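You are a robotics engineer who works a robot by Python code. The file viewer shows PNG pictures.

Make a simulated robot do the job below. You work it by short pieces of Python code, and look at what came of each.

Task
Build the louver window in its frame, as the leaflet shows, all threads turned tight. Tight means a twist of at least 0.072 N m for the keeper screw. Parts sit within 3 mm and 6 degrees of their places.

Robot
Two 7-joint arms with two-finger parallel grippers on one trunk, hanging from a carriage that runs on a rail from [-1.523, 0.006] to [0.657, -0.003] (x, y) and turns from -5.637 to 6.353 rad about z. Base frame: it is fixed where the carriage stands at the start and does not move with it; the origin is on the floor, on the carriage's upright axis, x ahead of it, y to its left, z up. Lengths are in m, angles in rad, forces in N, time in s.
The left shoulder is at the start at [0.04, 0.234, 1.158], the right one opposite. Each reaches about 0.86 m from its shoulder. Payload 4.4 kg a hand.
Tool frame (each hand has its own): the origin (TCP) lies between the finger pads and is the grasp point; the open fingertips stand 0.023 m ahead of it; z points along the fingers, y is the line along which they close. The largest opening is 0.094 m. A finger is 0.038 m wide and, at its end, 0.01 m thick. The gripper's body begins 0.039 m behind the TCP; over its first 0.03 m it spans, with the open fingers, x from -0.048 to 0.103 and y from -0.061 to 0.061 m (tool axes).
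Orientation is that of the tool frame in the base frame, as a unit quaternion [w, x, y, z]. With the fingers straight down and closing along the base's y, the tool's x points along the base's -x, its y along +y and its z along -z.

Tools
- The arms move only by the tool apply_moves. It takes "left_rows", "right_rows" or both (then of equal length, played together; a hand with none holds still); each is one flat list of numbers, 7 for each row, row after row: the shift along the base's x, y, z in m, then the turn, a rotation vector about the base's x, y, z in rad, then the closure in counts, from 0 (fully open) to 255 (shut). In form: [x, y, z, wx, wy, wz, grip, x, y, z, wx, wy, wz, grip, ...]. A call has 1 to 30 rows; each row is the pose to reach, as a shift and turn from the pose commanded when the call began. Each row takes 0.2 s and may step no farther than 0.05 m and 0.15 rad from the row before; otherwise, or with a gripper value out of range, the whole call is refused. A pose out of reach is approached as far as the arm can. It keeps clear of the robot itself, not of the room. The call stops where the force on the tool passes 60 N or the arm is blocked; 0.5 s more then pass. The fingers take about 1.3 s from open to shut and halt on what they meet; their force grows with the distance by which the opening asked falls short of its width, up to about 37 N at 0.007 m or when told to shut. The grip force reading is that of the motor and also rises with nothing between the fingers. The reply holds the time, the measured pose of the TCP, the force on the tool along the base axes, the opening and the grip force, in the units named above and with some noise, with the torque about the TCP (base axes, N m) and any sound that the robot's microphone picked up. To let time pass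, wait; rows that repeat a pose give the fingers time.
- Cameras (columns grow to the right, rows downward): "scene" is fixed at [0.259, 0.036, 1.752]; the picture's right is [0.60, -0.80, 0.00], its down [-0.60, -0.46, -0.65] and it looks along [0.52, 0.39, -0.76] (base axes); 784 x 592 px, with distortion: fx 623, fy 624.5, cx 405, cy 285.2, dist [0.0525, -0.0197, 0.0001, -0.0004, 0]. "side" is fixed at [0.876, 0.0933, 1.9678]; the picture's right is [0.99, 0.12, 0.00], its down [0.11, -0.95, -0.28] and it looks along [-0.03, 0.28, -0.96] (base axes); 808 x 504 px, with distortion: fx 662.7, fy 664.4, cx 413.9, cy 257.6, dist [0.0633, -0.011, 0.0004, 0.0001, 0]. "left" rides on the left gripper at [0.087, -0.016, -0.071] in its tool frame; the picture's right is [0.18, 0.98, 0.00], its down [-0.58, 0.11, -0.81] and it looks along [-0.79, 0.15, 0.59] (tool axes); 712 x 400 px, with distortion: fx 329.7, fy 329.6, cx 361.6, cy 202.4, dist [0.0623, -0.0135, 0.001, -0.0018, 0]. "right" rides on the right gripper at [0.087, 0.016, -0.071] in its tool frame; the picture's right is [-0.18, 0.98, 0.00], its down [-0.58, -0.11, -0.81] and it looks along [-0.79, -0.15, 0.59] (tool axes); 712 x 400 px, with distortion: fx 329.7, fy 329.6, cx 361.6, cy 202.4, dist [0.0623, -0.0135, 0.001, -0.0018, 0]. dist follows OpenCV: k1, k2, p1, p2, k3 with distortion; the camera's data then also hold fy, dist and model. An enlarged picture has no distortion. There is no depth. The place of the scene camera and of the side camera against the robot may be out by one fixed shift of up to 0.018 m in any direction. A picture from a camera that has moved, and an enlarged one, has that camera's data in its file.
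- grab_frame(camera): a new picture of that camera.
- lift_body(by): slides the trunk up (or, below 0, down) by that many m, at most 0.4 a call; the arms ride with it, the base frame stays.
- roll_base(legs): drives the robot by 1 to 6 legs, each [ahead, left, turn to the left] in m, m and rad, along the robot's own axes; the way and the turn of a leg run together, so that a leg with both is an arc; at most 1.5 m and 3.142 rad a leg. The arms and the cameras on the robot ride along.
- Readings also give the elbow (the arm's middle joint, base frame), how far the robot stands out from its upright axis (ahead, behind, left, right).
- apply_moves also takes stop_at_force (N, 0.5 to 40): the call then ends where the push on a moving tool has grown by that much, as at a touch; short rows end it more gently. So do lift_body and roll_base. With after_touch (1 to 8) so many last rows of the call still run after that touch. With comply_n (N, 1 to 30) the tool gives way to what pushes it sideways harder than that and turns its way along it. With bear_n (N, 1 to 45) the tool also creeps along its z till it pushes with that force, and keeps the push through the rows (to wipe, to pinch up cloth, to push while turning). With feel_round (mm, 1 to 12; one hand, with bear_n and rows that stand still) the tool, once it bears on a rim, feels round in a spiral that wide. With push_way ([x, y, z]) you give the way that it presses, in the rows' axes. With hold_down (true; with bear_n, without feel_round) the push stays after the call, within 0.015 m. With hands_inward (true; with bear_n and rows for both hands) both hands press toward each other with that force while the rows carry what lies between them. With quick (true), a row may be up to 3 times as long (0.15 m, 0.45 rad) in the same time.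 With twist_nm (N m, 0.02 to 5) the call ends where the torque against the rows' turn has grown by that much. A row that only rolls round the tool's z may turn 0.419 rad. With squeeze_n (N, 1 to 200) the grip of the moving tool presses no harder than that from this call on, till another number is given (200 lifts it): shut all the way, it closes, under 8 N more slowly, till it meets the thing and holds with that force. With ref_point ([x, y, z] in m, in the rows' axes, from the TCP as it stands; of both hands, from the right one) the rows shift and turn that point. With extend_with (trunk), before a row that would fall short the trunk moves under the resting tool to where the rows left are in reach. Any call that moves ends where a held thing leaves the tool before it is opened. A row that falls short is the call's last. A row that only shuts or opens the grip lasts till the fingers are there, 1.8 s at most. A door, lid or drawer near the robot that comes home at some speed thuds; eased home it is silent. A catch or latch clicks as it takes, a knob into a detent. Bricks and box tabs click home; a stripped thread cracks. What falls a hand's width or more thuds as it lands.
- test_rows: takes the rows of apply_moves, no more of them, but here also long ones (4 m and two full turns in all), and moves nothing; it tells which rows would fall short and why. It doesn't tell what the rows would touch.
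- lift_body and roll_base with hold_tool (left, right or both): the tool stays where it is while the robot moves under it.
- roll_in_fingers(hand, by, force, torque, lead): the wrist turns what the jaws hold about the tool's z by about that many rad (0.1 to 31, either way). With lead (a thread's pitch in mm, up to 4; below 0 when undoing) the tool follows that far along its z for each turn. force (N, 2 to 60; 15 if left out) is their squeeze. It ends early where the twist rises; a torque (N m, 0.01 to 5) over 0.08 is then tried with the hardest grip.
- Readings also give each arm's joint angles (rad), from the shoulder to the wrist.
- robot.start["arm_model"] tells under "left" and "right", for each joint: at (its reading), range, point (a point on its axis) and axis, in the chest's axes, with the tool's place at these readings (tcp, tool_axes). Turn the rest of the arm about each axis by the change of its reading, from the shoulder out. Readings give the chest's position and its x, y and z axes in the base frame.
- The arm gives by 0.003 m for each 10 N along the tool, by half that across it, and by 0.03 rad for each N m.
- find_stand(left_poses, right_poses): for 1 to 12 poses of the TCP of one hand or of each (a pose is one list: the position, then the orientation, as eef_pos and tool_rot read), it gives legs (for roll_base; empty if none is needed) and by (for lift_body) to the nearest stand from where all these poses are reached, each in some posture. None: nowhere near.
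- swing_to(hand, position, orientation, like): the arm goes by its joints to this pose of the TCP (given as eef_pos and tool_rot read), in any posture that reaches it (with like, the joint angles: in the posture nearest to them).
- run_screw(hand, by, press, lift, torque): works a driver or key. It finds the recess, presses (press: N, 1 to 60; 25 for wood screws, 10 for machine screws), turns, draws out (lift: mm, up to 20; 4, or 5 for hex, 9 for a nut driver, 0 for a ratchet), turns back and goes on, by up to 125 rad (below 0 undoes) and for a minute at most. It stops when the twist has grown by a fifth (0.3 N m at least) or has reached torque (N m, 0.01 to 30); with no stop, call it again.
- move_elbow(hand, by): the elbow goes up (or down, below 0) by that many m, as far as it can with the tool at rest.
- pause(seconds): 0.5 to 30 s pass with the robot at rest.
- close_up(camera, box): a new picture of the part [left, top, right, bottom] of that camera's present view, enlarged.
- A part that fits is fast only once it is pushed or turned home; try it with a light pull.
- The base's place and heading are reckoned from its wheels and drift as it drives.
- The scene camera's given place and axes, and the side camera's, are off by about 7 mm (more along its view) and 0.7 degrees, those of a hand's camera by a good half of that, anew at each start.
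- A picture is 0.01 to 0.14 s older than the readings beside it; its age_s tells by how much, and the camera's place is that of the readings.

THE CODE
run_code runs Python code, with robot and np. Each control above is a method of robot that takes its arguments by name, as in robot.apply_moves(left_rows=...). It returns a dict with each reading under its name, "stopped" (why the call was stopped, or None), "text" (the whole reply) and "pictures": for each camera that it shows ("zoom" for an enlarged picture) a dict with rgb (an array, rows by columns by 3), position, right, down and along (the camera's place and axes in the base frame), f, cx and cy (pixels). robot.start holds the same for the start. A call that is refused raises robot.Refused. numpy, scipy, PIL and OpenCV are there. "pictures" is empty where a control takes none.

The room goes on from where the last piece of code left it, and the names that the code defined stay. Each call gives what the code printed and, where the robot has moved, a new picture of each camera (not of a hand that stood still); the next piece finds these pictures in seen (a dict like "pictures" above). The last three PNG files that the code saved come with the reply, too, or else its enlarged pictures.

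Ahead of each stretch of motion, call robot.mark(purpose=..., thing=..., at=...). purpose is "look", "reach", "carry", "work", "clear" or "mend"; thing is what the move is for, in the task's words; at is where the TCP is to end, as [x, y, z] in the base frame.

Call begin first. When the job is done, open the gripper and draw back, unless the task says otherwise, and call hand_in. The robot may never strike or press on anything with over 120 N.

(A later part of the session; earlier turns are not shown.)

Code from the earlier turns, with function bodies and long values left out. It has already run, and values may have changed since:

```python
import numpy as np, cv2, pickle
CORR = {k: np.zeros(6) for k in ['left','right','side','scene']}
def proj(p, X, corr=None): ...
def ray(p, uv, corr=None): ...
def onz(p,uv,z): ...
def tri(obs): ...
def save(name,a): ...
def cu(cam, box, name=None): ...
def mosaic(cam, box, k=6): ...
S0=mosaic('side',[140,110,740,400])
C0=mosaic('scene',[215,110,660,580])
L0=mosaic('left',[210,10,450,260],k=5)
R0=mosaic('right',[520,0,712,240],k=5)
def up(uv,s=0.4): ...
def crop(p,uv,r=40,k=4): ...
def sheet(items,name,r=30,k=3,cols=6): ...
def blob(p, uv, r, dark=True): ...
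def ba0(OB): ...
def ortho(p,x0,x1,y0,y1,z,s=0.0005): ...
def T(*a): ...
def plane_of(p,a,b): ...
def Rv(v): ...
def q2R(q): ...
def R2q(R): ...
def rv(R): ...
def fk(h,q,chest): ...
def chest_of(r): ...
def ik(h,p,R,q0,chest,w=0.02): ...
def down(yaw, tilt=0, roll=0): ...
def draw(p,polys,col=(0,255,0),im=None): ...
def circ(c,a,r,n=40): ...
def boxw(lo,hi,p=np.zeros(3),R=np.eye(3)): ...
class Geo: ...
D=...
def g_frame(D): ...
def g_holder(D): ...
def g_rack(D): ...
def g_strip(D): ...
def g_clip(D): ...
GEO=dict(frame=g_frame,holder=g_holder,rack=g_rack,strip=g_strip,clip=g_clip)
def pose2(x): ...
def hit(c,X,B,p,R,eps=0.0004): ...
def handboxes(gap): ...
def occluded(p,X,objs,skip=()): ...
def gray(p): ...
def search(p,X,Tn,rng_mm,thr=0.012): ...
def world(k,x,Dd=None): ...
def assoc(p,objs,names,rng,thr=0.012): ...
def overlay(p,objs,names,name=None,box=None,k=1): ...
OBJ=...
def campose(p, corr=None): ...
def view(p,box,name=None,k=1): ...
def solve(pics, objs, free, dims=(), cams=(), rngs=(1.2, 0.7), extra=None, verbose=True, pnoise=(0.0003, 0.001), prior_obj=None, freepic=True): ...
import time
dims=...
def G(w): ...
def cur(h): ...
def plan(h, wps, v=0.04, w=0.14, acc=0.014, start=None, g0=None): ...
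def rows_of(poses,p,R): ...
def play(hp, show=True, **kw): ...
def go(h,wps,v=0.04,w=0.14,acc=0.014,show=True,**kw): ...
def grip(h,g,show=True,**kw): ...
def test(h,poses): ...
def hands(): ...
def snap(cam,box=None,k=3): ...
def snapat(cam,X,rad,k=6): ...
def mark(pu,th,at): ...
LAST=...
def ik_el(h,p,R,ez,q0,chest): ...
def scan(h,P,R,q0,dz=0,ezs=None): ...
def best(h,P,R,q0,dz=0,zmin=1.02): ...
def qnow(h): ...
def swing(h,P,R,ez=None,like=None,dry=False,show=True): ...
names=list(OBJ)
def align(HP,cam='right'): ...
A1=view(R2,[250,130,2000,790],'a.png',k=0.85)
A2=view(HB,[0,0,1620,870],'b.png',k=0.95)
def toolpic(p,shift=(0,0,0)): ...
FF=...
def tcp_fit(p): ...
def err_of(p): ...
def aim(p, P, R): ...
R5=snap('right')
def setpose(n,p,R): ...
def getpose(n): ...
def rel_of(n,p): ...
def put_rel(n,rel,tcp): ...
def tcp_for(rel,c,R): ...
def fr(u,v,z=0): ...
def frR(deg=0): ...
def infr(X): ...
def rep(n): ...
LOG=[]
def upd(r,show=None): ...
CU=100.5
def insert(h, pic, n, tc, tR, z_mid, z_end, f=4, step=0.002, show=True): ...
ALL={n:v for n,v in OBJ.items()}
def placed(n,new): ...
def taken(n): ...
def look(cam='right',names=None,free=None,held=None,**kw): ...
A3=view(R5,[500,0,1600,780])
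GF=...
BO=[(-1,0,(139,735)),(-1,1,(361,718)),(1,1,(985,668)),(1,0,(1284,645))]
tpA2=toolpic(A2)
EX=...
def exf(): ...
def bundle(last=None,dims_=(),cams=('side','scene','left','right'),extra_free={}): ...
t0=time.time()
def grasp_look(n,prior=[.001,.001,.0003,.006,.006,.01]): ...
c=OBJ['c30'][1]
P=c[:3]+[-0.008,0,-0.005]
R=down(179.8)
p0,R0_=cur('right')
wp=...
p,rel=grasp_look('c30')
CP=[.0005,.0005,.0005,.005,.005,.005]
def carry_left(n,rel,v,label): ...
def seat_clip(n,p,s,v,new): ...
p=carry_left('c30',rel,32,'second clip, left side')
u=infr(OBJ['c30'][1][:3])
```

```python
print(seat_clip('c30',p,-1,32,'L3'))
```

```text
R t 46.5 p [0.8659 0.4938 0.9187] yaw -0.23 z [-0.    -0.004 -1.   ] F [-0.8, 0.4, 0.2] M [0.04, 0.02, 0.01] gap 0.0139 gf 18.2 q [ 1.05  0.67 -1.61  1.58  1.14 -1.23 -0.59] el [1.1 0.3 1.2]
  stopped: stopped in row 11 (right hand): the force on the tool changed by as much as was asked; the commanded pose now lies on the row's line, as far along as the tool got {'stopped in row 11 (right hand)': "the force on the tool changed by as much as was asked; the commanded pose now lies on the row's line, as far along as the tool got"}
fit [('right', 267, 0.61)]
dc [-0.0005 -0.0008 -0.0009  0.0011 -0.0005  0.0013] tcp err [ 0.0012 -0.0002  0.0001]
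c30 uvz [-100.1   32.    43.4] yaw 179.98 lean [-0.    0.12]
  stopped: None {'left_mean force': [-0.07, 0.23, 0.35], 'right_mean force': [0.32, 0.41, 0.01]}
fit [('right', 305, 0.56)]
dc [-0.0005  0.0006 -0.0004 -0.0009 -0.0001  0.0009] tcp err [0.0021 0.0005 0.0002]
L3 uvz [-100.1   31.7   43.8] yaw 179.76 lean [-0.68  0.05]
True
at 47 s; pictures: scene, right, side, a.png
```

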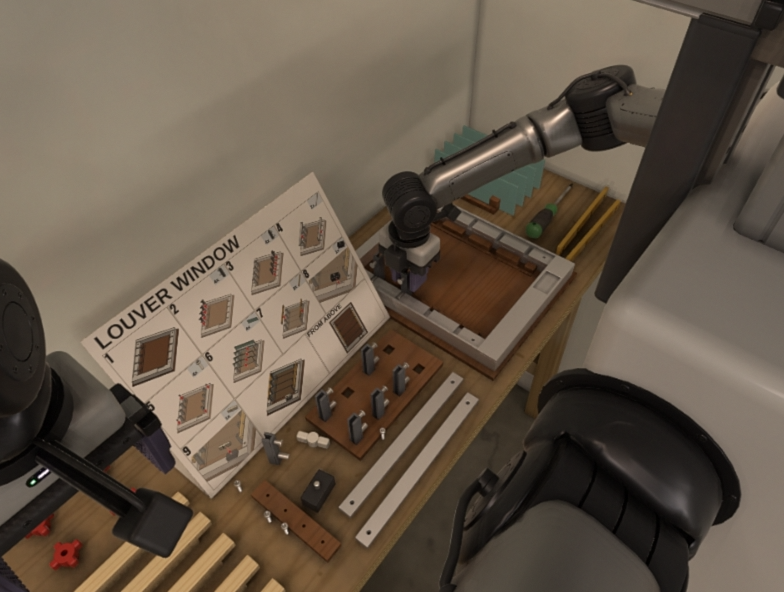

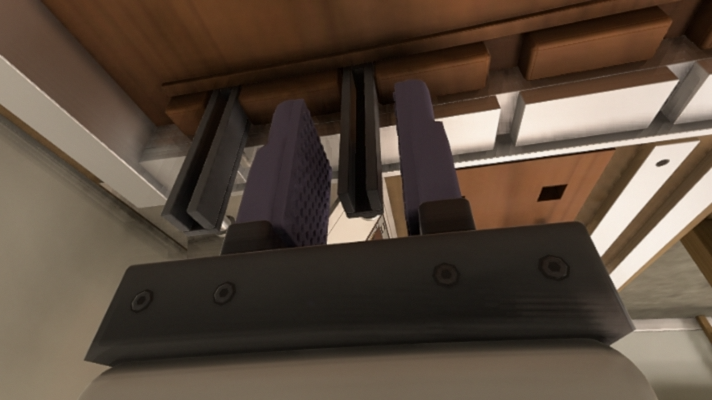

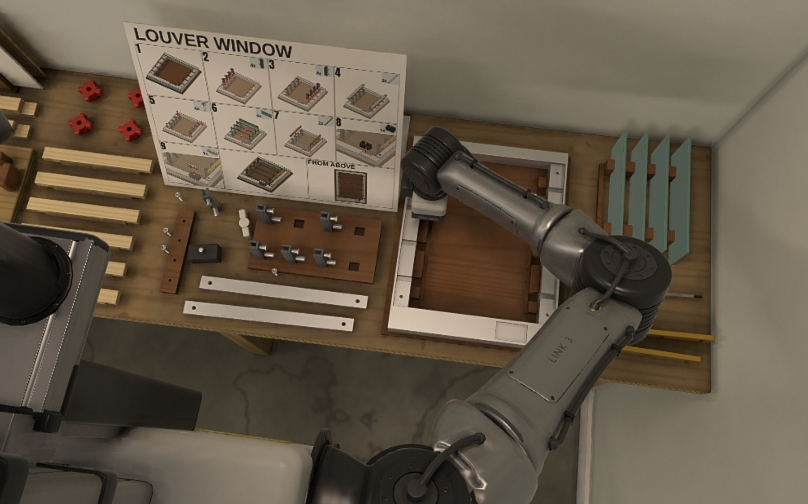

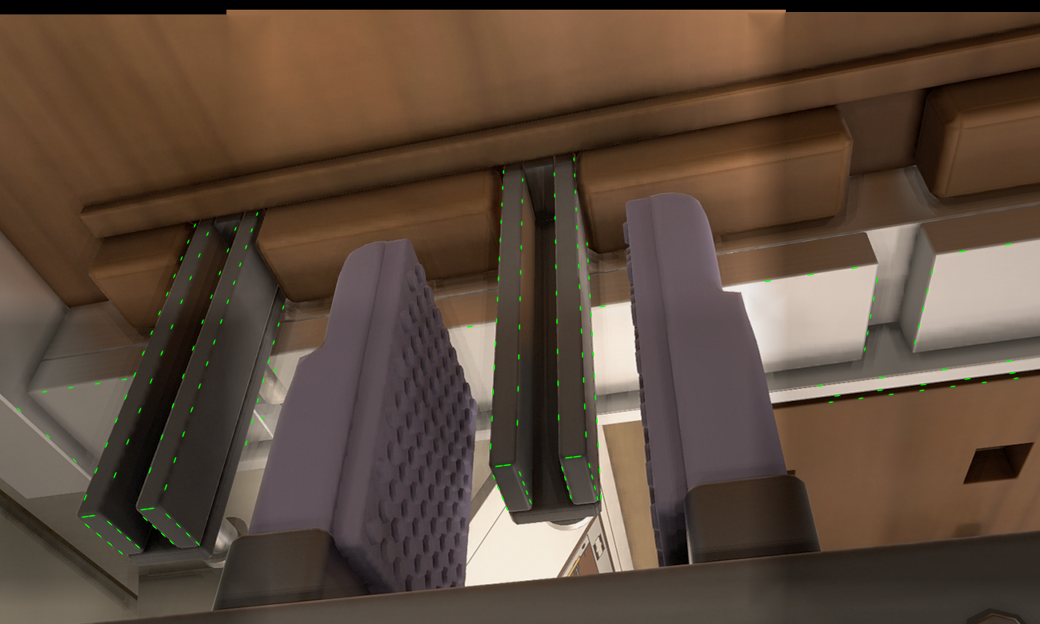

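```python
def fetch_left(n,label):
    c=OBJ[n][1]; P=c[:3]+[-0.008,0,-0.005]; R=down(179.7); p0,R0_=cur('right')
    mark('reach',label,P)
    m2=np.array([0.86,0.8*p0[1]+0.2*P[1]-0.01,0.972]); m1=np.array([0.77,0.3*p0[1]+0.7*P[1]-0.02,0.972])
    wp=[(p0+[0,0,0.045],R0_,None,0.012),(m2,down(335),None,0.03),(m1,down(255),None,0.03),(P+[0,0,0.05],R,None,0.012),(P,R,None,0,0.018)]
    pp,RR=cur('right'); t=robot.test_rows(right_rows=rows_of([(np.array(w[0]),w[1],0) for w in wp],pp,RR)); assert 'every row' in t['text'],t['text']
    r=go('right',wp); assert np.linalg.norm(cur('right')[0]-P)<0.003
    r=grip('right',255); assert 0.012<r['right_finger_gap']<0.015
    return grasp_look(n)
p,rel=fetch_left('c21','third clip')
p=carry_left('c21',rel,-32,'third clip, left side')
u=infr(OBJ['c21'][1][:3]); assert abs(u[0]+98.5)<3 and abs(u[1]+32)<3.5
print(seat_clip('c21',p,-1,-32,'L2'))
```

```text
Traceback (most recent call last):
  File "code36", line 11, in <module>
    p,rel=fetch_left('c21','third clip')
          ~~~~~~~~~~^^^^^^^^^^^^^^^^^^^^
  File "code36", line 7, in fetch_left
    pp,RR=cur('right'); t=robot.test_rows(right_rows=rows_of([(np.array(w[0]),w[1],0) for w in wp],pp,RR)); assert 'every row' in t['text'],t['text']
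                                                                                                                   ^^^^^^^^^^^^^^^^^^^^^^^^
AssertionError: right hand would fall short: row 4, 5 (row 4: joint 7 at its end (1 is at the shoulder); short by 0.004 m and 0.157 rad; another posture of the arm reaches the last pose; with extend_with the robot looks for a place from which the rows are in reach)
at 47 s; pictures: scene, side
```

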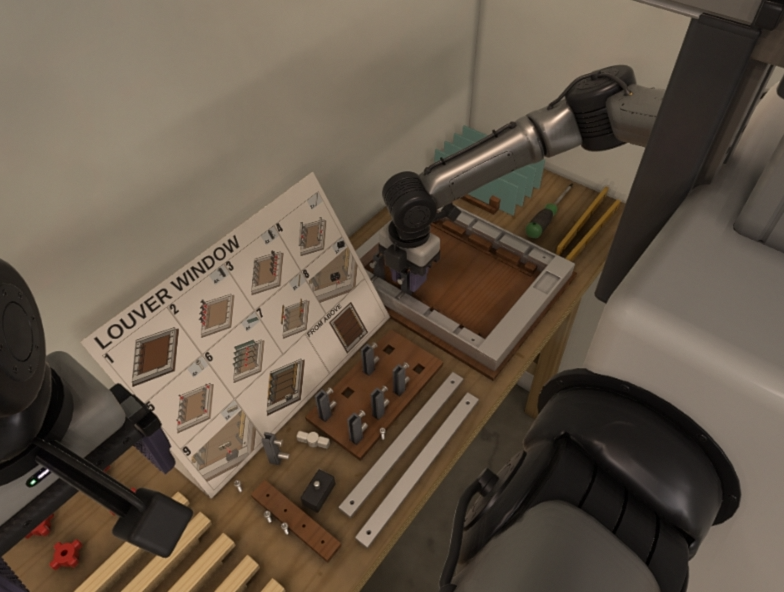

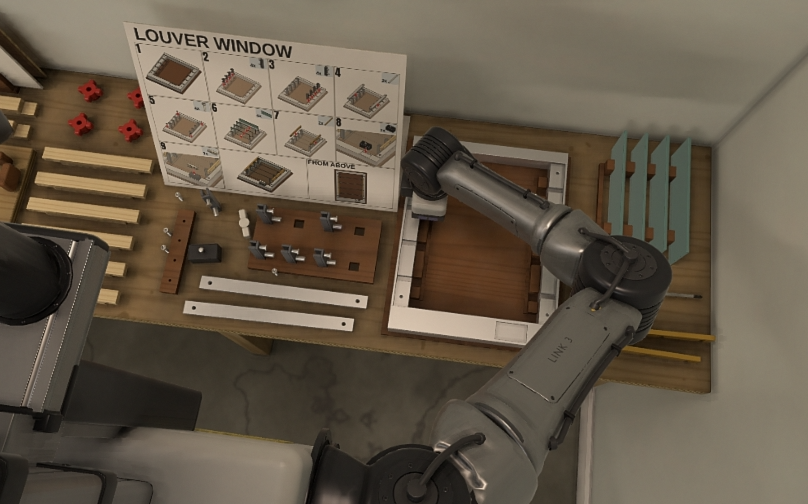

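```python
ch=chest_of(LAST); p0,R0_=cur('right')
qa,_=ik_el('right',p0+[0,-0.004,0.05],R0_,1.22,qnow('right'),ch)
for n in ('c21','c20'):
    P=OBJ[n][1][:3]+[-0.008,0,0.045]
    qb,er=ik_el('right',P,down(179.7),1.09,np.array([0.7,0.3,-1.2,1.7,0.8,-1.7,2.7]),ch); print(qb,er)
    for t in np.linspace(0,1,7):
        a,Q,pts,_=fk('right',qa+(qb-qa)*t,ch); print(a,round(np.degrees(np.arctan2(Q[1,0],Q[0,0]))),Q[:,2].round(2),pts[3].round(2))
```

```text
[ 0.7197  0.2687 -1.1319  1.6609  0.7627 -1.7357  2.688 ] 4.451446415885886e-10
[0.8643 0.4885 0.9687] 0 [-0. -0. -1.] [1.11 0.3  1.22]
[0.8307 0.4855 0.9637] -29 [ 0.01  0.   -1.  ] [1.09 0.3  1.2 ]
[0.7978 0.4806 0.9602] -58 [ 0.02  0.01 -1.  ] [1.07 0.31 1.17]
[0.7663 0.4742 0.9581] -87 [ 0.02  0.01 -1.  ] [1.04 0.31 1.15]
[0.7366 0.4665 0.9573] -118 [ 0.01  0.01 -1.  ] [1.02 0.3  1.13]
[0.7092 0.4575 0.9578] -149 [ 0.01  0.01 -1.  ] [0.99 0.29 1.11]
[0.6842 0.4476 0.9592] 180 [-0.  0. -1.] [0.97 0.28 1.09]
[ 0.7122  0.3423 -1.2638  1.8625  0.7883 -1.7338  2.8785] 1.7006549056281144e-15
[0.8643 0.4885 0.9687] 0 [-0. -0. -1.] [1.11 0.3  1.22]
[0.8304 0.4718 0.9605] -29 [ 0.01 -0.01 -1.  ] [1.1 0.3 1.2]
[0.7977 0.4544 0.9549] -58 [ 0.02 -0.02 -1.  ] [1.08 0.3  1.18]
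[0.7664 0.4364 0.952 ] -88 [ 0.02 -0.02 -1.  ] [1.06 0.3  1.15]
[0.7369 0.4183 0.9518] -118 [ 0.02 -0.01 -1.  ] [1.03 0.29 1.13]
[0.7092 0.4002 0.9542] -149 [ 0.01 -0.01 -1.  ] [1.01 0.29 1.11]
[0.6839 0.3826 0.9591] 180 [-0.  0. -1.] [0.99 0.28 1.09]
at 47 s; pictures: none, as the robot has not moved
```

```python
def fetch_left(n,label,ez=1.08):
    c=OBJ[n][1]; P=c[:3]+[-0.008,0,-0.005]; R=down(179.7); p0,R0_=cur('right')
    r=go('right',[(p0+[0,0,0.052],R0_,None)],show=False,acc=0.02)
    mark('reach',label,P)
    qb,er=ik_el('right',P+[0,0,0.052],R,ez,np.array([0.7,0.3,-1.2,1.7,0.8,-1.7,2.7]),chest_of(LAST)); assert er<1e-3
    r=swing('right',P+[0,0,0.052],R,like=qb); assert abs(r['right_joint angles'][6])<2.96 and r['right_joint angles'][6]>0
    r=go('right',[(P,R,None)],v=0.02); assert np.linalg.norm(cur('right')[0]-P)<0.003
    r=grip('right',255); assert 0.012<r['right_finger_gap']<0.015
    return grasp_look(n)
p,rel=fetch_left('c21','third clip')
p=carry_left('c21',rel,-32,'third clip, left side')
u=infr(OBJ['c21'][1][:3]); assert abs(u[0]+98.5)<3 and abs(u[1]+32)<3.5
print(seat_clip('c21',p,-1,-32,'L2'))
```

```text
R t 52.5 p [0.6831 0.4471 0.9616] yaw 179.66 z [-0.002  0.004 -1.   ] F [0.3, 1.4, 0.6] M [0.01, -0.02, -0.01] gap 0.0297 gf 0.1 q [ 0.64  0.23 -1.02  1.67  0.67 -1.8   2.62] el [0.95 0.27 1.07]
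R t 53.7 p [0.6863 0.448  0.9079] yaw 179.66 z [ 0.008 -0.004 -1.   ] F [0.1, 1.1, 0.5] M [-0.03, 0.03, 0.0] gap 0.0297 gf 0.1 q [ 0.61  0.22 -1.06  1.55  0.63 -1.68  2.57] el [0.95 0.26 1.06]
R t 55.6 p [0.6865 0.4477 0.9078] yaw 179.77 z [-0.002 -0.006 -1.   ] F [0.4, -0.1, -0.3] M [-0.01, 0.02, 0.01] gap 0.0138 gf 17.8 q [ 0.61  0.22 -1.06  1.55  0.64 -1.68  2.57] el [0.95 0.25 1.06]
  stopped: None {'right_mean force': [0.0, 0.07, 0.06]}
fit [('right', 176, 0.88)]
dc [ 0.      0.     -0.     -0.0001 -0.0004  0.0005] tcp err [-0.0014  0.0006 -0.0002]
in hand [-0.0071 -0.0008 -0.0065] [0.0064 0.     0.014 ]
R t 62.1 p [0.864  0.4303 0.933 ] yaw -0.46 z [-0.004 -0.004 -1.   ] F [0.7, 1.2, -0.5] M [0.0, -0.01, 0.01] gap 0.0138 gf 17.9 q [ 0.94  0.77 -1.51  1.83  1.03 -1.33 -0.47] el [1.13 0.26 1.19]
fit [('right', 349, 0.96)]
dc [-0.0001  0.0008 -0.0018  0.0003 -0.0014 -0.0006] tcp err [0.0019 0.0002 0.0011]
c21 uvz [-99.6 -30.9  59.6] yaw 179.78 lean [0.24 0.3 ]
R t 64.8 p [0.8644 0.4298 0.9177] yaw -0.46 z [ 0.002  0.002 -1.   ] F [-0.4, 0.5, 0.3] M [0.02, 0.01, -0.02] gap 0.0138 gf 18.2 q [ 0.92  0.75 -1.52  1.8   1.   -1.31 -0.47] el [1.13 0.26 1.18]
  stopped: stopped in row 10 (right hand): the force on the tool changed by as much as was asked; the commanded pose now lies on the row's line, as far along as the tool got {'stopped in row 10 (right hand)': "the force on the tool changed by as much as was asked; the commanded pose now lies on the row's line, as far along as the tool got"}
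fit [('right', 326, 0.94)]
dc [ 0.0003  0.0002 -0.0012  0.     -0.      0.0015] tcp err [0.0013 0.0002 0.0003]
c21 uvz [-100.   -31.6   43.6] yaw 179.75 lean [-0.21 -0.09]
  stopped: None {'left_mean force': [-0.12, 0.16, 0.06], 'right_mean force': [0.03, -0.28, -0.15]}
fit [('right', 363, 0.76)]
dc [ 0.0004  0.0001 -0.0012 -0.0002 -0.0002  0.0016] tcp err [0.0014 0.0002 0.0002]
L2 uvz [-99.7 -31.6  43.9] yaw 179.73 lean [-1.01  0.16]
True
at 66 s; pictures: scene, right, side, a.png
```

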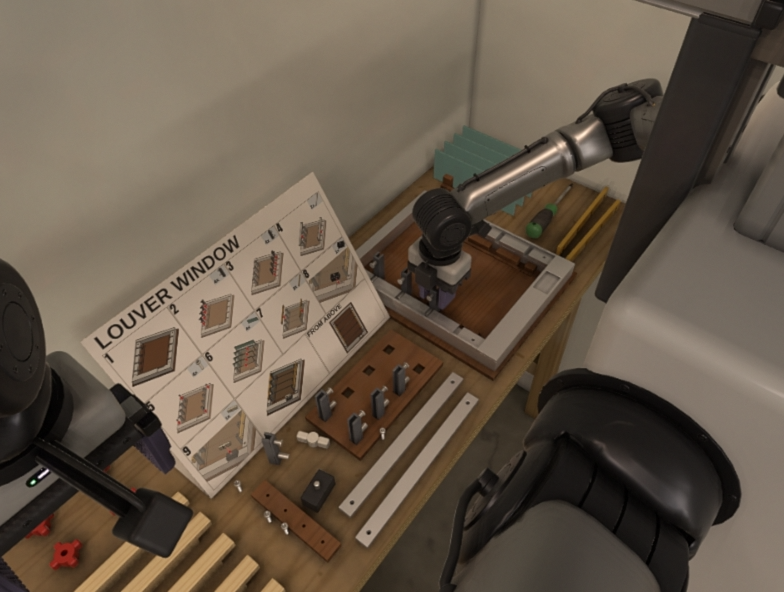

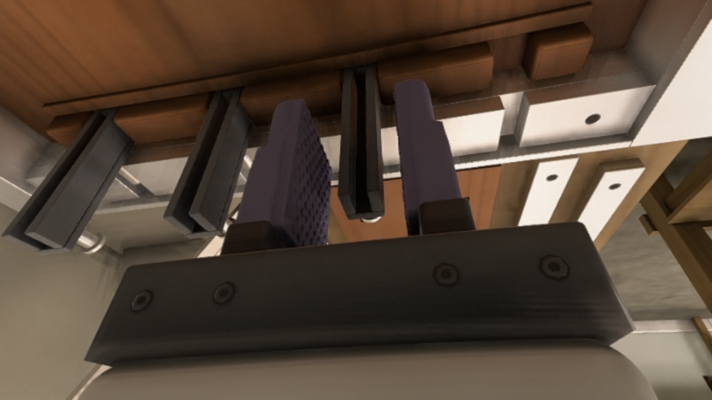

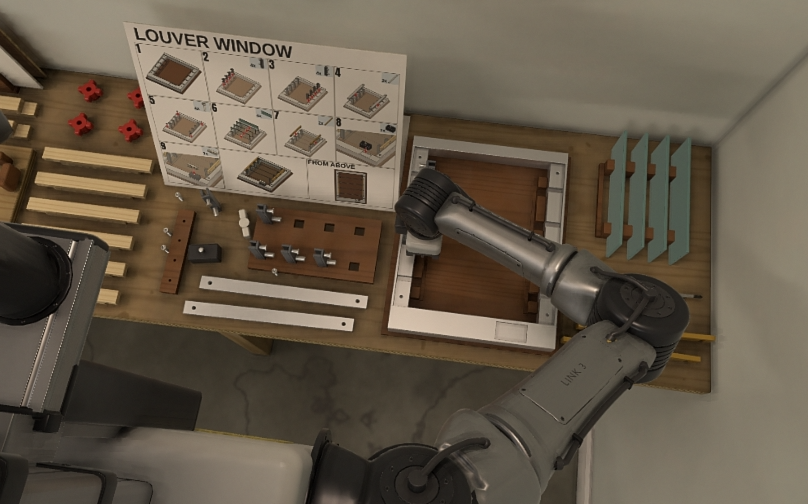

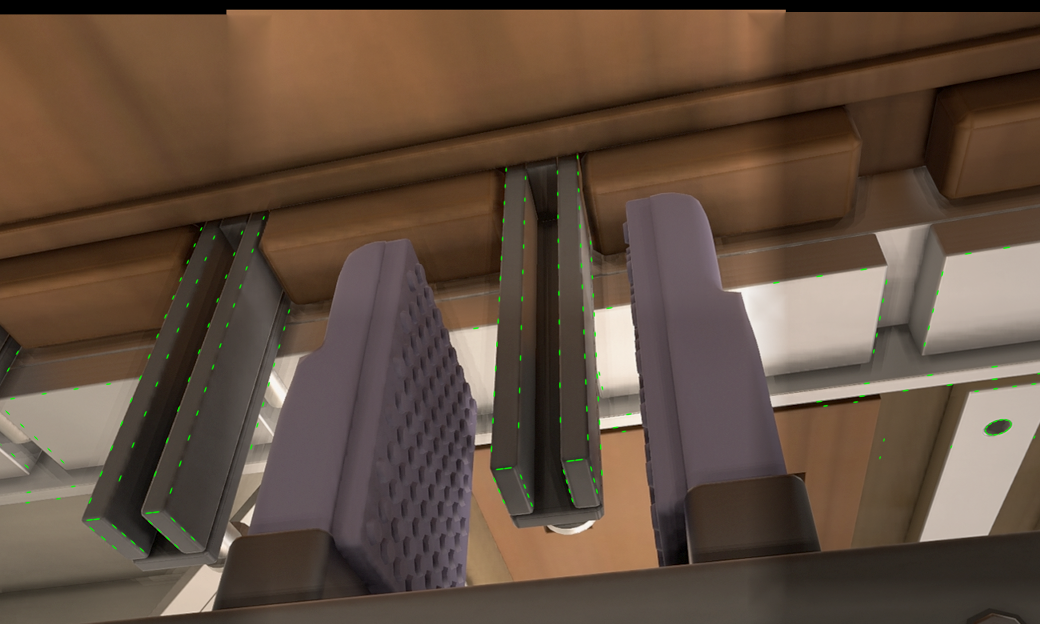

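```python
p,rel=fetch_left('c20','fourth clip',ez=1.08)
p=carry_left('c20',rel,-96,'fourth clip, left side')
u=infr(OBJ['c20'][1][:3]); assert abs(u[0]+98.5)<3 and abs(u[1]+96)<3.5
print(seat_clip('c20',p,-1,-96,'L1'))
bundle(dims_=dims)
for n in ['L1','L2','L3','L4']: rep(n)
```

```text
R t 71.0 p [0.6837 0.3827 0.9616] yaw 179.43 z [ 0.002 -0.004 -1.   ] F [-0.8, 0.3, 0.1] M [0.01, 0.0, 0.02] gap 0.0298 gf 0.0 q [ 0.65  0.32 -1.18  1.86  0.74 -1.79  2.83] el [0.98 0.26 1.08]
R t 72.1 p [0.6838 0.3831 0.9087] yaw -179.77 z [-0.004  0.004 -1.   ] F [0.1, 0.9, -0.7] M [0.0, 0.0, 0.01] gap 0.0298 gf 0.1 q [ 0.6   0.32 -1.22  1.75  0.66 -1.66  2.76] el [0.98 0.24 1.06]
R t 73.6 p [0.6842 0.3827 0.9088] yaw -179.77 z [-0.004  0.004 -1.   ] F [0.4, 0.0, -0.9] M [-0.04, 0.01, -0.03] gap 0.0136 gf 18.1 q [ 0.59  0.32 -1.21  1.75  0.66 -1.66  2.76] el [0.98 0.24 1.06]
  stopped: None {'right_mean force': [-0.04, -0.29, 0.09]}
fit [('right', 123, 0.57)]
dc [-0.0003  0.0003  0.0006 -0.0001  0.0003 -0.0005] tcp err [-0.0005  0.0004 -0.0013]
in hand [-0.0082 -0.0005 -0.0066] [-0.0017 -0.     -0.0004]
R t 80.1 p [0.8654 0.3651 0.9322] yaw -0.46 z [ 0.004  0.004 -1.   ] F [-0.7, 0.3, -1.2] M [0.01, 0.01, -0.01] gap 0.0136 gf 18.4 q [ 1.02  0.84 -1.72  2.03  0.96 -1.26 -0.26] el [1.15 0.25 1.21]
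fit [('right', 286, 1.33)]
dc [ 0.0001  0.0002  0.0011 -0.0006 -0.0026  0.0015] tcp err [ 0.001  -0.0003 -0.0006]
c20 uvz [-99.8 -96.6  57.4] yaw 179.66 lean [-0.05 -0.24]
R t 82.8 p [0.8663 0.3671 0.918 ] yaw -0.34 z [ 0.002 -0.002 -1.   ] F [0.1, 0.0, 0.2] M [-0.02, 0.0, 0.0] gap 0.0136 gf 18.0 q [ 1.    0.83 -1.73  1.99  0.95 -1.24 -0.28] el [1.14 0.26 1.2 ]
  stopped: stopped in row 10 (right hand): the force on the tool changed by as much as was asked; the commanded pose now lies on the row's line, as far along as the tool got {'stopped in row 10 (right hand)': "the force on the tool changed by as much as was asked; the commanded pose now lies on the row's line, as far along as the tool got"}
fit [('right', 261, 1.45)]
dc [-0.0004  0.0004  0.0014 -0.0005 -0.001  -0.0013] tcp err [-0.0008 -0.0013 -0.0012]
c20 uvz [-100.6  -95.7   42.7] yaw 179.85 lean [0.1  0.12]
  stopped: None {'left_mean force': [0.34, -0.03, -0.21], 'right_mean force': [-0.35, 0.02, 0.61]}
fit [('right', 249, 0.8)]
dc [-0.0004  0.0003  0.0012 -0.0007  0.0001 -0.0014] tcp err [-0.0005 -0.0014 -0.0012]
L1 uvz [-100.2  -96.2   42.8] yaw 179.73 lean [-0.61  0.12]
True
{'left': array([ 0.0014,  0.0001, -0.001 , -0.0024,  0.0005,  0.0003]), 'right': array([ 0.0016,  0.003 ,  0.0009, -0.0001, -0.0046,  0.0053]), 'side': array([ 0.0048,  0.0027,  0.0032, -0.0055,  0.004 , -0.0042]), 'scene': array([-0.0013,  0.0043,  0.0153,  0.0068, -0.0049, -0.0015])}
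frame [ 0.9587  0.4611  0.881   0.      0.     -0.005 ] [np.float64(0.11), np.float64(0.14), np.float64(0.45)]
[[-0.7 -0.2  0.6  0.9  0.8 -2. ]
 [-0.  -0.2  0.1 -1.3  0.8 -1.7]
 [ 0.5 -0.1  0.2 -0.8 -0.2 -0.3]
 [-0.2  0.3 -0.3 -1.1 -0.1  0. ]
 [ 0.  -0.3 -0.2 -0.7 -1.7 -0.5]
 [ 1.2 -1.  -0.4  0.8 -0.7  1.7]
 [ 1.8 -0.3 -0.5  0.5 -1.1 -5. ]
 [ 1.7 -0.3 -0.4  0.6 -1.1 -5. ]
 [-0.3  1.2  0.2  1.3 -1.  -3.9]
 [ 1.2  0.6  0.4  1.3  1.2 -1.9]
 [ 1.  -0.4 -0.1  1.8  0.  -1.6]
 [ 1.9  0.  -0.1  2.   0.3 -2.6]
 [-1.3  0.5 -0.2 -0.7 -1.9 -0.7]
 [ 1.6  0.1  0.6 -1.3  0.8 -0.2]
 [ 1.   0.1 -0.2 -1.4 -0.2 -0.3]
 [ 1.   0.2 -0.3 -1.5 -0.1 -0.3]
 [-0.6  0.3 -1.3 -2.6 -0.3 -3.4]
 [ 1.1 -0.3 -0.9 -1.1  0.2 -1.6]
 [-0.5 -1.5 -1.3 -1.2  1.2 -0.7]
 [-0.3 -1.6 -1.3 -1.3  1.2 -0.4]]
L1 uvz [-100.1  -96.3   42.9] yaw 179.80 lean [-1.29  0.27]
L2 uvz [-99.3 -31.7  44.2] yaw 179.63 lean [-0.86  0.22]
L3 uvz [-99.8  31.2  44. ] yaw -179.81 lean [ 0.08 -0.09]
L4 uvz [-100.4   95.7   43.3] yaw 179.55 lean [-0.02 -0.19]
at 84 s; pictures: scene, right, side, a.png
```

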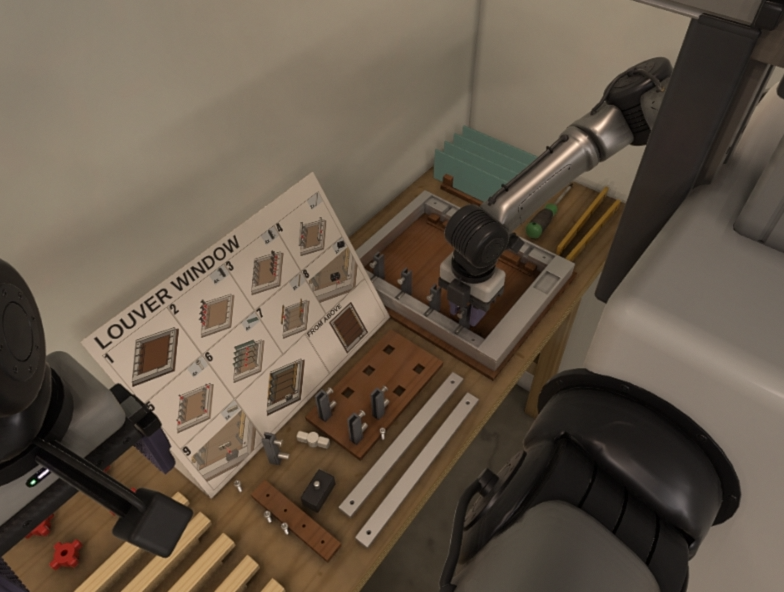

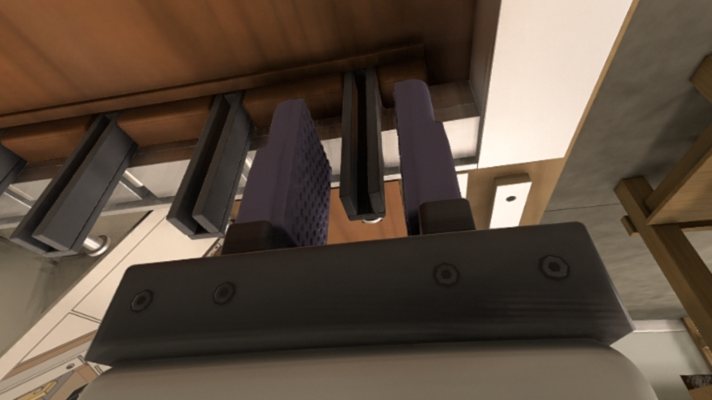

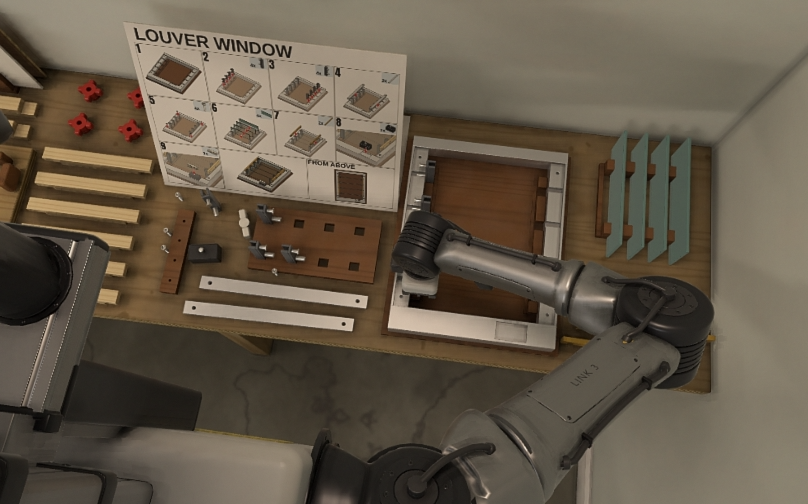

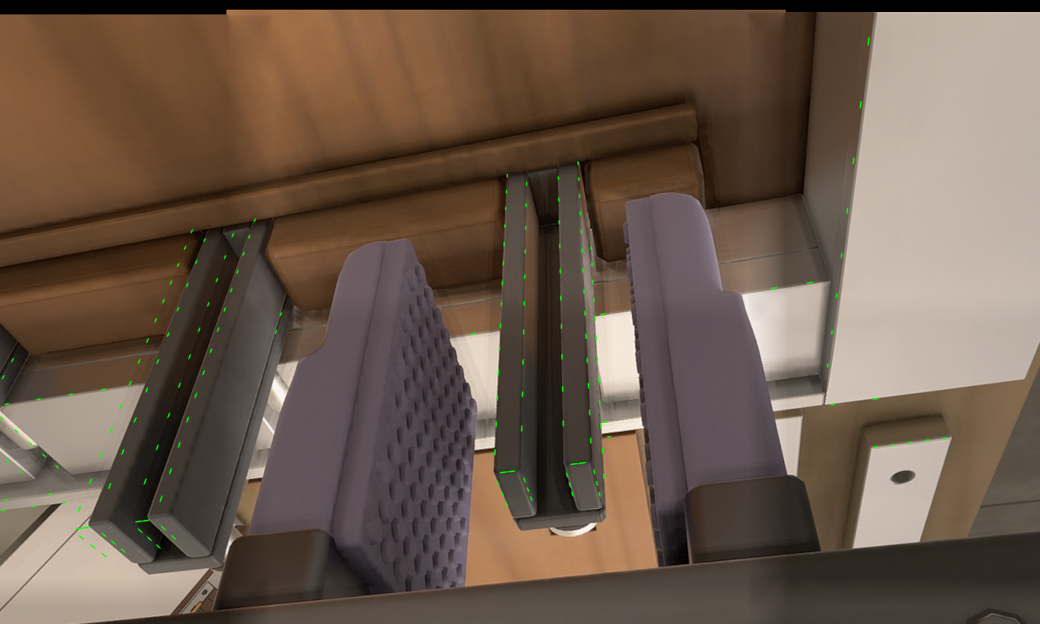

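```python
_gf=g_frame
def g_frame2(D):
    P,Tn,B=_gf(D); d=type('d',(),D); g=Geo(); vs=[(i-1.5)*d.pitch for i in range(4)]
    for s in(-1,1):
        g.seg((s*d.ru0,-d.rv,d.zr),(s*d.ru0,d.rv,d.zr),20,.03); g.seg((s*d.ru1,-d.rv,d.zr),(s*d.ru1,d.rv,d.zr),20,.03)
        for k in(-1,1):
            g.seg((s*d.ru0,k*d.rv,d.zr),(s*d.ru1,k*d.rv,d.zr),3,.2); g.seg((s*d.uj,k*d.ve,d.zj),(s*d.ul,k*d.ve,d.zj),4,.15)
        for v in vs:
            for k in(-1,1): g.seg((s*d.uj,v+k*d.sw,d.zj),(s*d.uj,v+k*d.sw,d.zs),2,.3)
        g.box(s*d.ru0,s*d.ru1,-d.rv,d.rv,d.zb,d.zr)
    a,b,c=g.out(); return np.vstack([P,a]),np.vstack([Tn,b]),np.vstack([B,c])
_cache={}
def cached(f):
    def g(Dd):
        k=(f,tuple(Dd.values()))
        if k not in _cache:
            if len(_cache)>400: _cache.clear()
            _cache[k]=f(Dd)
        return _cache[k]
    return g
GEO.update(frame=cached(g_frame2),holder=cached(g_holder),rack=cached(g_rack),strip=cached(g_strip),clip=cached(g_clip))
PN=(0.0010,0.0025)
def score(p,objs,nm):
    A=assoc(p,objs,nm,0.6); s=0
    for n,i,m,nn,ppm in A:
        r=((proj(p,world(*objs[n])[0][i])-m)*nn).sum(1)/np.hypot(0.5,0.12*ppm); s+=np.exp(-r**2/2).sum()*(1 if n=='frame' else 0.5)
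    return s
def fitcam(p,objs,nm,starts=None):
    o={k:v for k,v in objs.items() if k in p.get('there',objs)}; campose(p); res=[]
    for d in starts or [(0,0,0),(1.5,0,0),(-1.5,0,0),(0,1.5,0),(0,-1.5,0),(0,0,1.2),(0,0,-1.2)]:
        p['dc']=np.r_[p['_R'].T@np.array(d)*1e-3,0,0,0]
        solve([(p,nm)],o,{},rngs=(1.5,0.9,0.6),pnoise=PN,verbose=False); res.append((score(p,o,nm)-0.5*np.sum((p['dc']/np.repeat(PN,3))**2),p['dc'].copy()))
    res.sort(key=lambda a:-a[0]); p['dc']=res[0][1]; return [round(a[0]) for a in res]
sd=solve([(S0,['frame']),(C0,['frame']),(LOG[5],['frame'])],ALL,{},['ru0','ru1','rv','zr'],rngs=(1.5,0.8),pnoise=PN); print({k:D[k] for k in ['ru0','ru1','rv','zr']})
t0=time.time()
for p in LOG:
    e0=err_of(p)[0]; sc=fitcam(p,ALL,[n for n in p['names'] if n[0]!='L']); print(sc,(e0*1e3).round(1),(err_of(p)[0]*1e3).round(1),(rv(err_of(p)[1])*1e3).round(1))
print(time.time()-t0)
overlay(LOG[-1],OBJ,list(OBJ),'a.png',k=0.75)
```

```text
fit [('side', 602, 0.39), ('scene', 510, 0.37), ('right', 114, 0.38)]
{'ru0': np.float64(86.23458544082521), 'ru1': np.float64(91.69789868621102), 'rv': np.float64(124.7306939408793), 'zr': np.float64(-28.544882159727518)}
[74, 74, 74, 74, 74, 33, 25] [-0.7 -0.2  0.6] [-0.7 -0.2  0.5] [ 0.5  1.3 -2. ]
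[134, 134, 134, 134, 134, 134, 134] [-0.  -0.2  0.1] [-0.4 -0.5  0.2] [-1.3  0.5 -1.5]
[133, 133, 133, 133, 133, 133, 129] [ 0.5 -0.1  0.2] [ 0.4 -0.3  0.2] [-0.8 -0.3  0.1]
[286, 286, 286, 286, 285, 285, 114] [-0.2  0.3 -0.3] [-0.2  0.3 -0.4] [-1.1 -0.4 -0.2]
[110, 110, 110, 109, 109, 109, 71] [ 0.  -0.3 -0.2] [ 0.1 -0.4 -0.1] [-0.4 -1.4 -0.9]
[123, 123, 123, 123, 123, 112, 68] [ 1.2 -1.  -0.4] [ 1.2 -1.  -0.4] [ 1.1 -0.6  1.6]
[103, 103, 103, 103, 103, 101, 97] [ 1.8 -0.3 -0.5] [ 1.7 -0.3 -0.5] [ 0.9 -0.8 -4.5]
[98, 98, 98, 98, 98, 96, 61] [ 1.7 -0.3 -0.4] [ 1.6 -0.3 -0.4] [ 0.9 -0.8 -4.8]
[60, 60, 60, 60, 60, 59, 52] [-0.3  1.2  0.2] [-0.3  1.2  0.2] [ 1.5 -0.8 -3.7]
[149, 148, 148, 148, 148, 148, 142] [1.2 0.6 0.4] [1.2 0.5 0.4] [ 2.   1.9 -2. ]
[134, 134, 131, 131, 71, 62, 57] [ 1.  -0.4 -0.1] [ 0.9 -0.5 -0.1] [ 2.2  0.4 -1.5]
[126, 126, 126, 125, 125, 125, 111] [ 1.9  0.  -0.1] [ 1.8  0.1 -0.2] [ 2.1  0.3 -1.7]
[60, 60, 60, 60, 59, 55, 45] [-1.3  0.5 -0.2] [-1.3  0.5 -0.2] [-0.6 -2.1 -1.1]
[129, 129, 129, 129, 127, 122, 111] [1.6 0.1 0.6] [ 1.3 -0.3  0.3] [-0.4  1.1 -0.5]
[123, 122, 122, 122, 122, 91, 77] [ 1.   0.1 -0.2] [ 0.6 -0.3 -0.6] [-0.6  0.6 -0.8]
[113, 112, 112, 112, 110, 90, 74] [ 1.   0.2 -0.3] [ 0.6 -0.3 -0.6] [-0.6  0.6 -0.9]
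[45, 45, 45, 45, 45, 44, 40] [-0.6  0.3 -1.3] [-0.4  0.2 -1.4] [-2.7 -0.2 -3. ]
[103, 103, 103, 103, 102, 67, 63] [ 1.1 -0.3 -0.9] [ 2.1 -0.  -0.1] [-0.7  0.5 -3. ]
[83, 81, 81, 81, 81, 73, 52] [-0.5 -1.5 -1.3] [ 0.5 -1.  -0.4] [-0.3  0.4 -1.8]
[55, 54, 54, 53, 51, 49, 42] [-0.3 -1.6 -1.3] [ 0.7 -1.  -0.4] [-0.5  0.6 -1.2]
54.91423583030701
at 84 s; pictures: a.png
```

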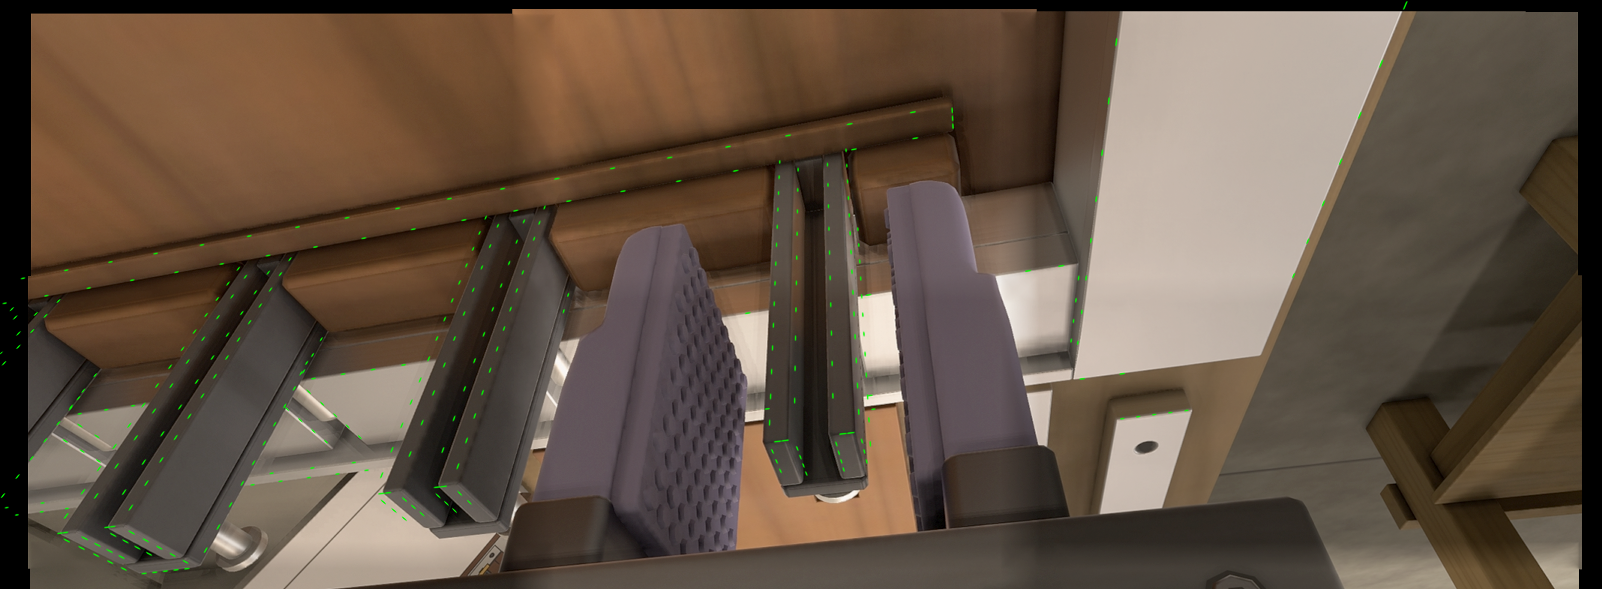

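```python
def bundle(last=None,dims_=(),cams=('side','scene','left','right'),extra_free={},rngs=(1.0,0.7),show=False):
    L=LOG if last is None else last
    pics=[(p,p['names']) for p in [S0,C0,L0,R0]+L]
    used={n for p,nm in pics for n in nm}; free={n:([0,1,2,5] if n in names else [0,1,2,3,4,5]) for n in used}; free.update(extra_free)
    sd=solve(pics,ALL,free,dims_,list(cams),rngs=rngs,extra=EX,verbose=True,pnoise=PN)
    print({k:v for k,v in CORR.items()}); print('frame',ALL['frame'][1],[round(sd[('o','frame',i)]*1e3,2) for i in(0,1,2)])
    if show: print(np.array([np.r_[err_of(p)[0]*1e3,rv(err_of(p)[1])*1e3] for p in L if p['cam']=='right']).round(1))
dims2=dims+['ru0','ru1','rv','zr','pitch','zs']
for n,v in zip(['L1','L2','L3','L4'],[-96,-32,32,96]): setpose(n,fr(-100.3,v,43.5),frR(180))
bundle(dims_=dims2,rngs=(1.5,1.0,0.7)); print({k:round(float(D[k]),2) for k in dims2})
for n in ['L1','L2','L3','L4']: rep(n)
overlay(LOG[-1],OBJ,list(OBJ),'a.png',k=0.75); overlay(LOG[13],OBJ,LOG[13]['names'],'b.png',k=0.75)
```

```text
fit [('side', 1402, 0.39), ('scene', 1482, 0.41), ('left', 687, 0.52), ('right', 574, 0.64), ('right', 213, 0.53), ('right', 161, 0.34), ('right', 161, 0.38), ('right', 511, 0.54), ('right', 263, 0.5), ('right', 222, 0.38), ('right', 180, 0.34), ('right', 249, 0.41), ('right', 154, 0.55), ('right', 323, 0.31), ('right', 296, 0.35), ('right', 353, 0.37), ('right', 176, 0.77), ('right', 387, 0.51), ('right', 375, 0.51), ('right', 424, 0.51), ('right', 123, 0.46), ('right', 371, 0.53), ('right', 313, 0.56), ('right', 334, 0.48)]
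{'left': array([ 0.0015,  0.0001, -0.001 , -0.0023,  0.0002,  0.0005]), 'right': array([ 0.0018,  0.0029,  0.0007, -0.0005, -0.006 ,  0.0055]), 'side': array([ 0.0042,  0.003 ,  0.0031, -0.0052,  0.0045, -0.0035]), 'scene': array([-0.0016,  0.0044,  0.0154,  0.0069, -0.0046, -0.0009])}
frame [ 0.9587  0.461   0.8811  0.      0.     -0.0057] [np.float64(0.28), np.float64(0.3), np.float64(0.53)]
{'uo': 137.96, 'ul': 134.32, 'uj': 109.32, 'uh': 122.51, 'vh': 128.09, 've': 145.58, 'vn': 183.91, 'vf': 166.08, 'sw': 4.81, 'zj': -4.89, 'pu0': 39.21, 'pu1': 90.83, 'pv0': -179.98, 'pv1': -150.39, 'rh': 2.71, 'hx': 109.89, 'hy': 58.75, 'kx': 14.0, 'ky': 75.01, 'kr': 2.25, 'sl': 144.74, 'sb': 10.98, 'sh': 128.04, 'sr': 3.22, 'cx': 7.65, 'cy': 6.86, 'cs': 2.94, 'cb': 3.81, 'ru0': 85.79, 'ru1': 91.69, 'rv': 124.87, 'zr': -28.34, 'pitch': 64.03, 'zs': -13.0}
L1 uvz [-99.9 -95.7  43. ] yaw 179.67 lean [-1.37  0.19]
L2 uvz [-100.6  -32.1   43. ] yaw 178.90 lean [-0.03 -0.14]
L3 uvz [-101.    31.5   43. ] yaw 179.03 lean [ 0.09 -0.25]
L4 uvz [-100.6   95.7   43.2] yaw 179.41 lean [ 0.07 -0.26]
Traceback (most recent call last):
  File "code41", line 13, in <module>
    overlay(LOG[-1],OBJ,list(OBJ),'a.png',k=0.75); overlay(LOG[13],OBJ,LOG[13]['names'],'b.png',k=0.75)
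                                                   ~~~~~~~^^^^^^^^^^^^^^^^^^^^^^^^^^^^^^^^^^^^^^^^^^^^^
KeyError: 'c20'
at 84 s; pictures: a.png
```

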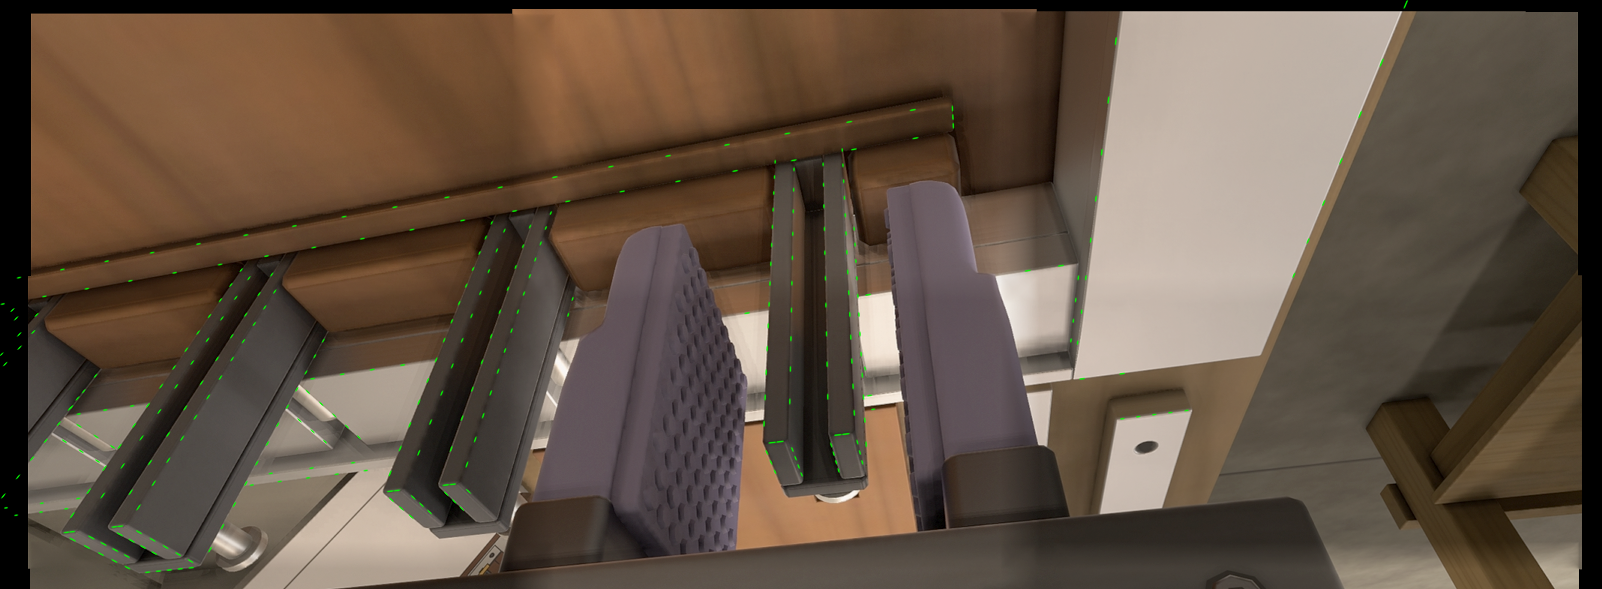

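```python
def look(cam='right',names=None,free=None,held=None,prior=None,box=None,keep=True,rngs=(1.5,0.9,0.6)):
    p=snap(cam,box); p['there']=set(OBJ)
    if held: put_rel(held[0],held[1],cur(cam))
    nm=[n for n in (names or OBJ) if not(held and n==held[0]) and not(free and n in free)]
    sc=fitcam(p,OBJ,nm)
    if held: put_rel(held[0],held[1],tcp_fit(p))
    if free: solve([(p,list(free))],OBJ,free,rngs=rngs,prior_obj=prior,freepic=False,verbose=False)
    if held: p['there'].discard(held[0])
    p['names']=[n for n in (names or OBJ) if n in p['there']]
    if keep: LOG.append(p)
    print('score',sc[0],sc[-1],'tcp err mm',(err_of(p)[0]*1e3).round(1),(rv(err_of(p)[1])*1e3).round(1)); return p
_upd2=upd
def upd(r,show=None):
    r=dict(r)
    for k in list(r):
        if k.startswith('stopped in') or (k.endswith('mean force') and not show): r.pop(k)
    if r.get('stopped'): r['stopped']=r['stopped'].split('; the commanded')[0]
    return _upd2(r,show)
def check(h,wp):
    pp,RR=cur(h); Rl=RR; L=[]
    for w in wp: Rl=Rl if w[1] is None else w[1]; L.append((np.array(w[0],float),Rl,0))
    t=robot.test_rows(**{h+'_rows':rows_of(L,pp,RR)}); assert 'every row' in t['text'],t['text']
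def fetch_right(n,label,via=[]):
    c=OBJ[n][1]; P=c[:3]+[0,0,-0.005]; R=down(np.degrees(c[5]) if n=='cL' else -0.3); p0,R0_=cur('right')
    mark('reach',label,P)
    wp=[(p0+[0,0,0.055],R0_,None,0.018)]+via+[(P+[0,0,0.06],R,None,0.02),(P,R,None,0,0.018)]; check('right',wp)
    r=go('right',wp,v=0.045); assert np.linalg.norm(cur('right')[0]-P)<0.003
    r=grip('right',255); assert 0.012<r['right_finger_gap']<0.015
    return grasp_look(n)
def carry_right(n,rel,v,label):
    P,R=tcp_for(rel,fr(CU-2.0,v,58.5),frR(0))
    mark('carry',label,P+[0.002,0,-0.015]); p0,R0_=cur('right')
    wp=[(p0+[0,0,0.105],R0_,None,0.03),(np.array([0.92,0.25*p0[1]+0.75*P[1],1.012]),R,None,0.05),(P+[-0.008,0,0.05],R,None,0.035),(P,R,None,0,0.015)]; check('right',wp)
    r=go('right',wp,v=0.045); assert not r['stopped']
    p=look(held=(n,rel),free={n:[0,1,2,3,4,5]},prior=CP); rep(n); return p
p,rel=fetch_right('c10','fifth clip')
p=carry_right('c10',rel,96,'fifth clip, right side')
overlay(p,OBJ,list(OBJ),'a.png',k=0.75)
```

```text
R t 86.5 p [0.6371 0.3815 0.9091] yaw -0.34 z [ 0.002 -0.    -1.   ] F [0.0, -0.6, -0.7] M [0.01, 0.0, -0.01] gap 0.0296 gf 0.0 q [ 0.99  0.24 -1.71  1.67  0.97 -1.39 -0.05] el [0.95 0.34 1.15]
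R t 88.3 p [0.6376 0.3814 0.9091] yaw -0.34 z [ 0.002 -0.    -1.   ] F [0.8, 0.1, 0.3] M [0.02, 0.01, 0.01] gap 0.0135 gf 18.0 q [ 0.99  0.24 -1.71  1.68  0.97 -1.39 -0.05] el [0.95 0.34 1.15]
  stopped: None {'right_mean force': [0.01, 0.31, -0.1]}
score 25 12 tcp err mm [ 0.5  1.1 -0.2] [-4.5 -1.7 -0.4]
in hand [-0.0001 -0.0003 -0.0051] [-0.0046 -0.      0.01  ]
R t 92.4 p [1.0578 0.5566 0.9349] yaw -0.34 z [ 0.002 -0.    -1.   ] F [-0.1, -0.5, 0.0] M [0.0, 0.01, 0.0] gap 0.0135 gf 17.9 q [ 1.09  0.83 -1.53  1.22  1.36 -1.17 -1.15] el [1.15 0.27 1.23]
score 81 32 tcp err mm [ 0.9 -0.2 -1. ] [-2.8 -0.9 -2. ]
c10 uvz [99.3 96.1 57.9] yaw -0.15 lean [0.08 0.22]
at 92 s; pictures: scene, right, side, a.png
```

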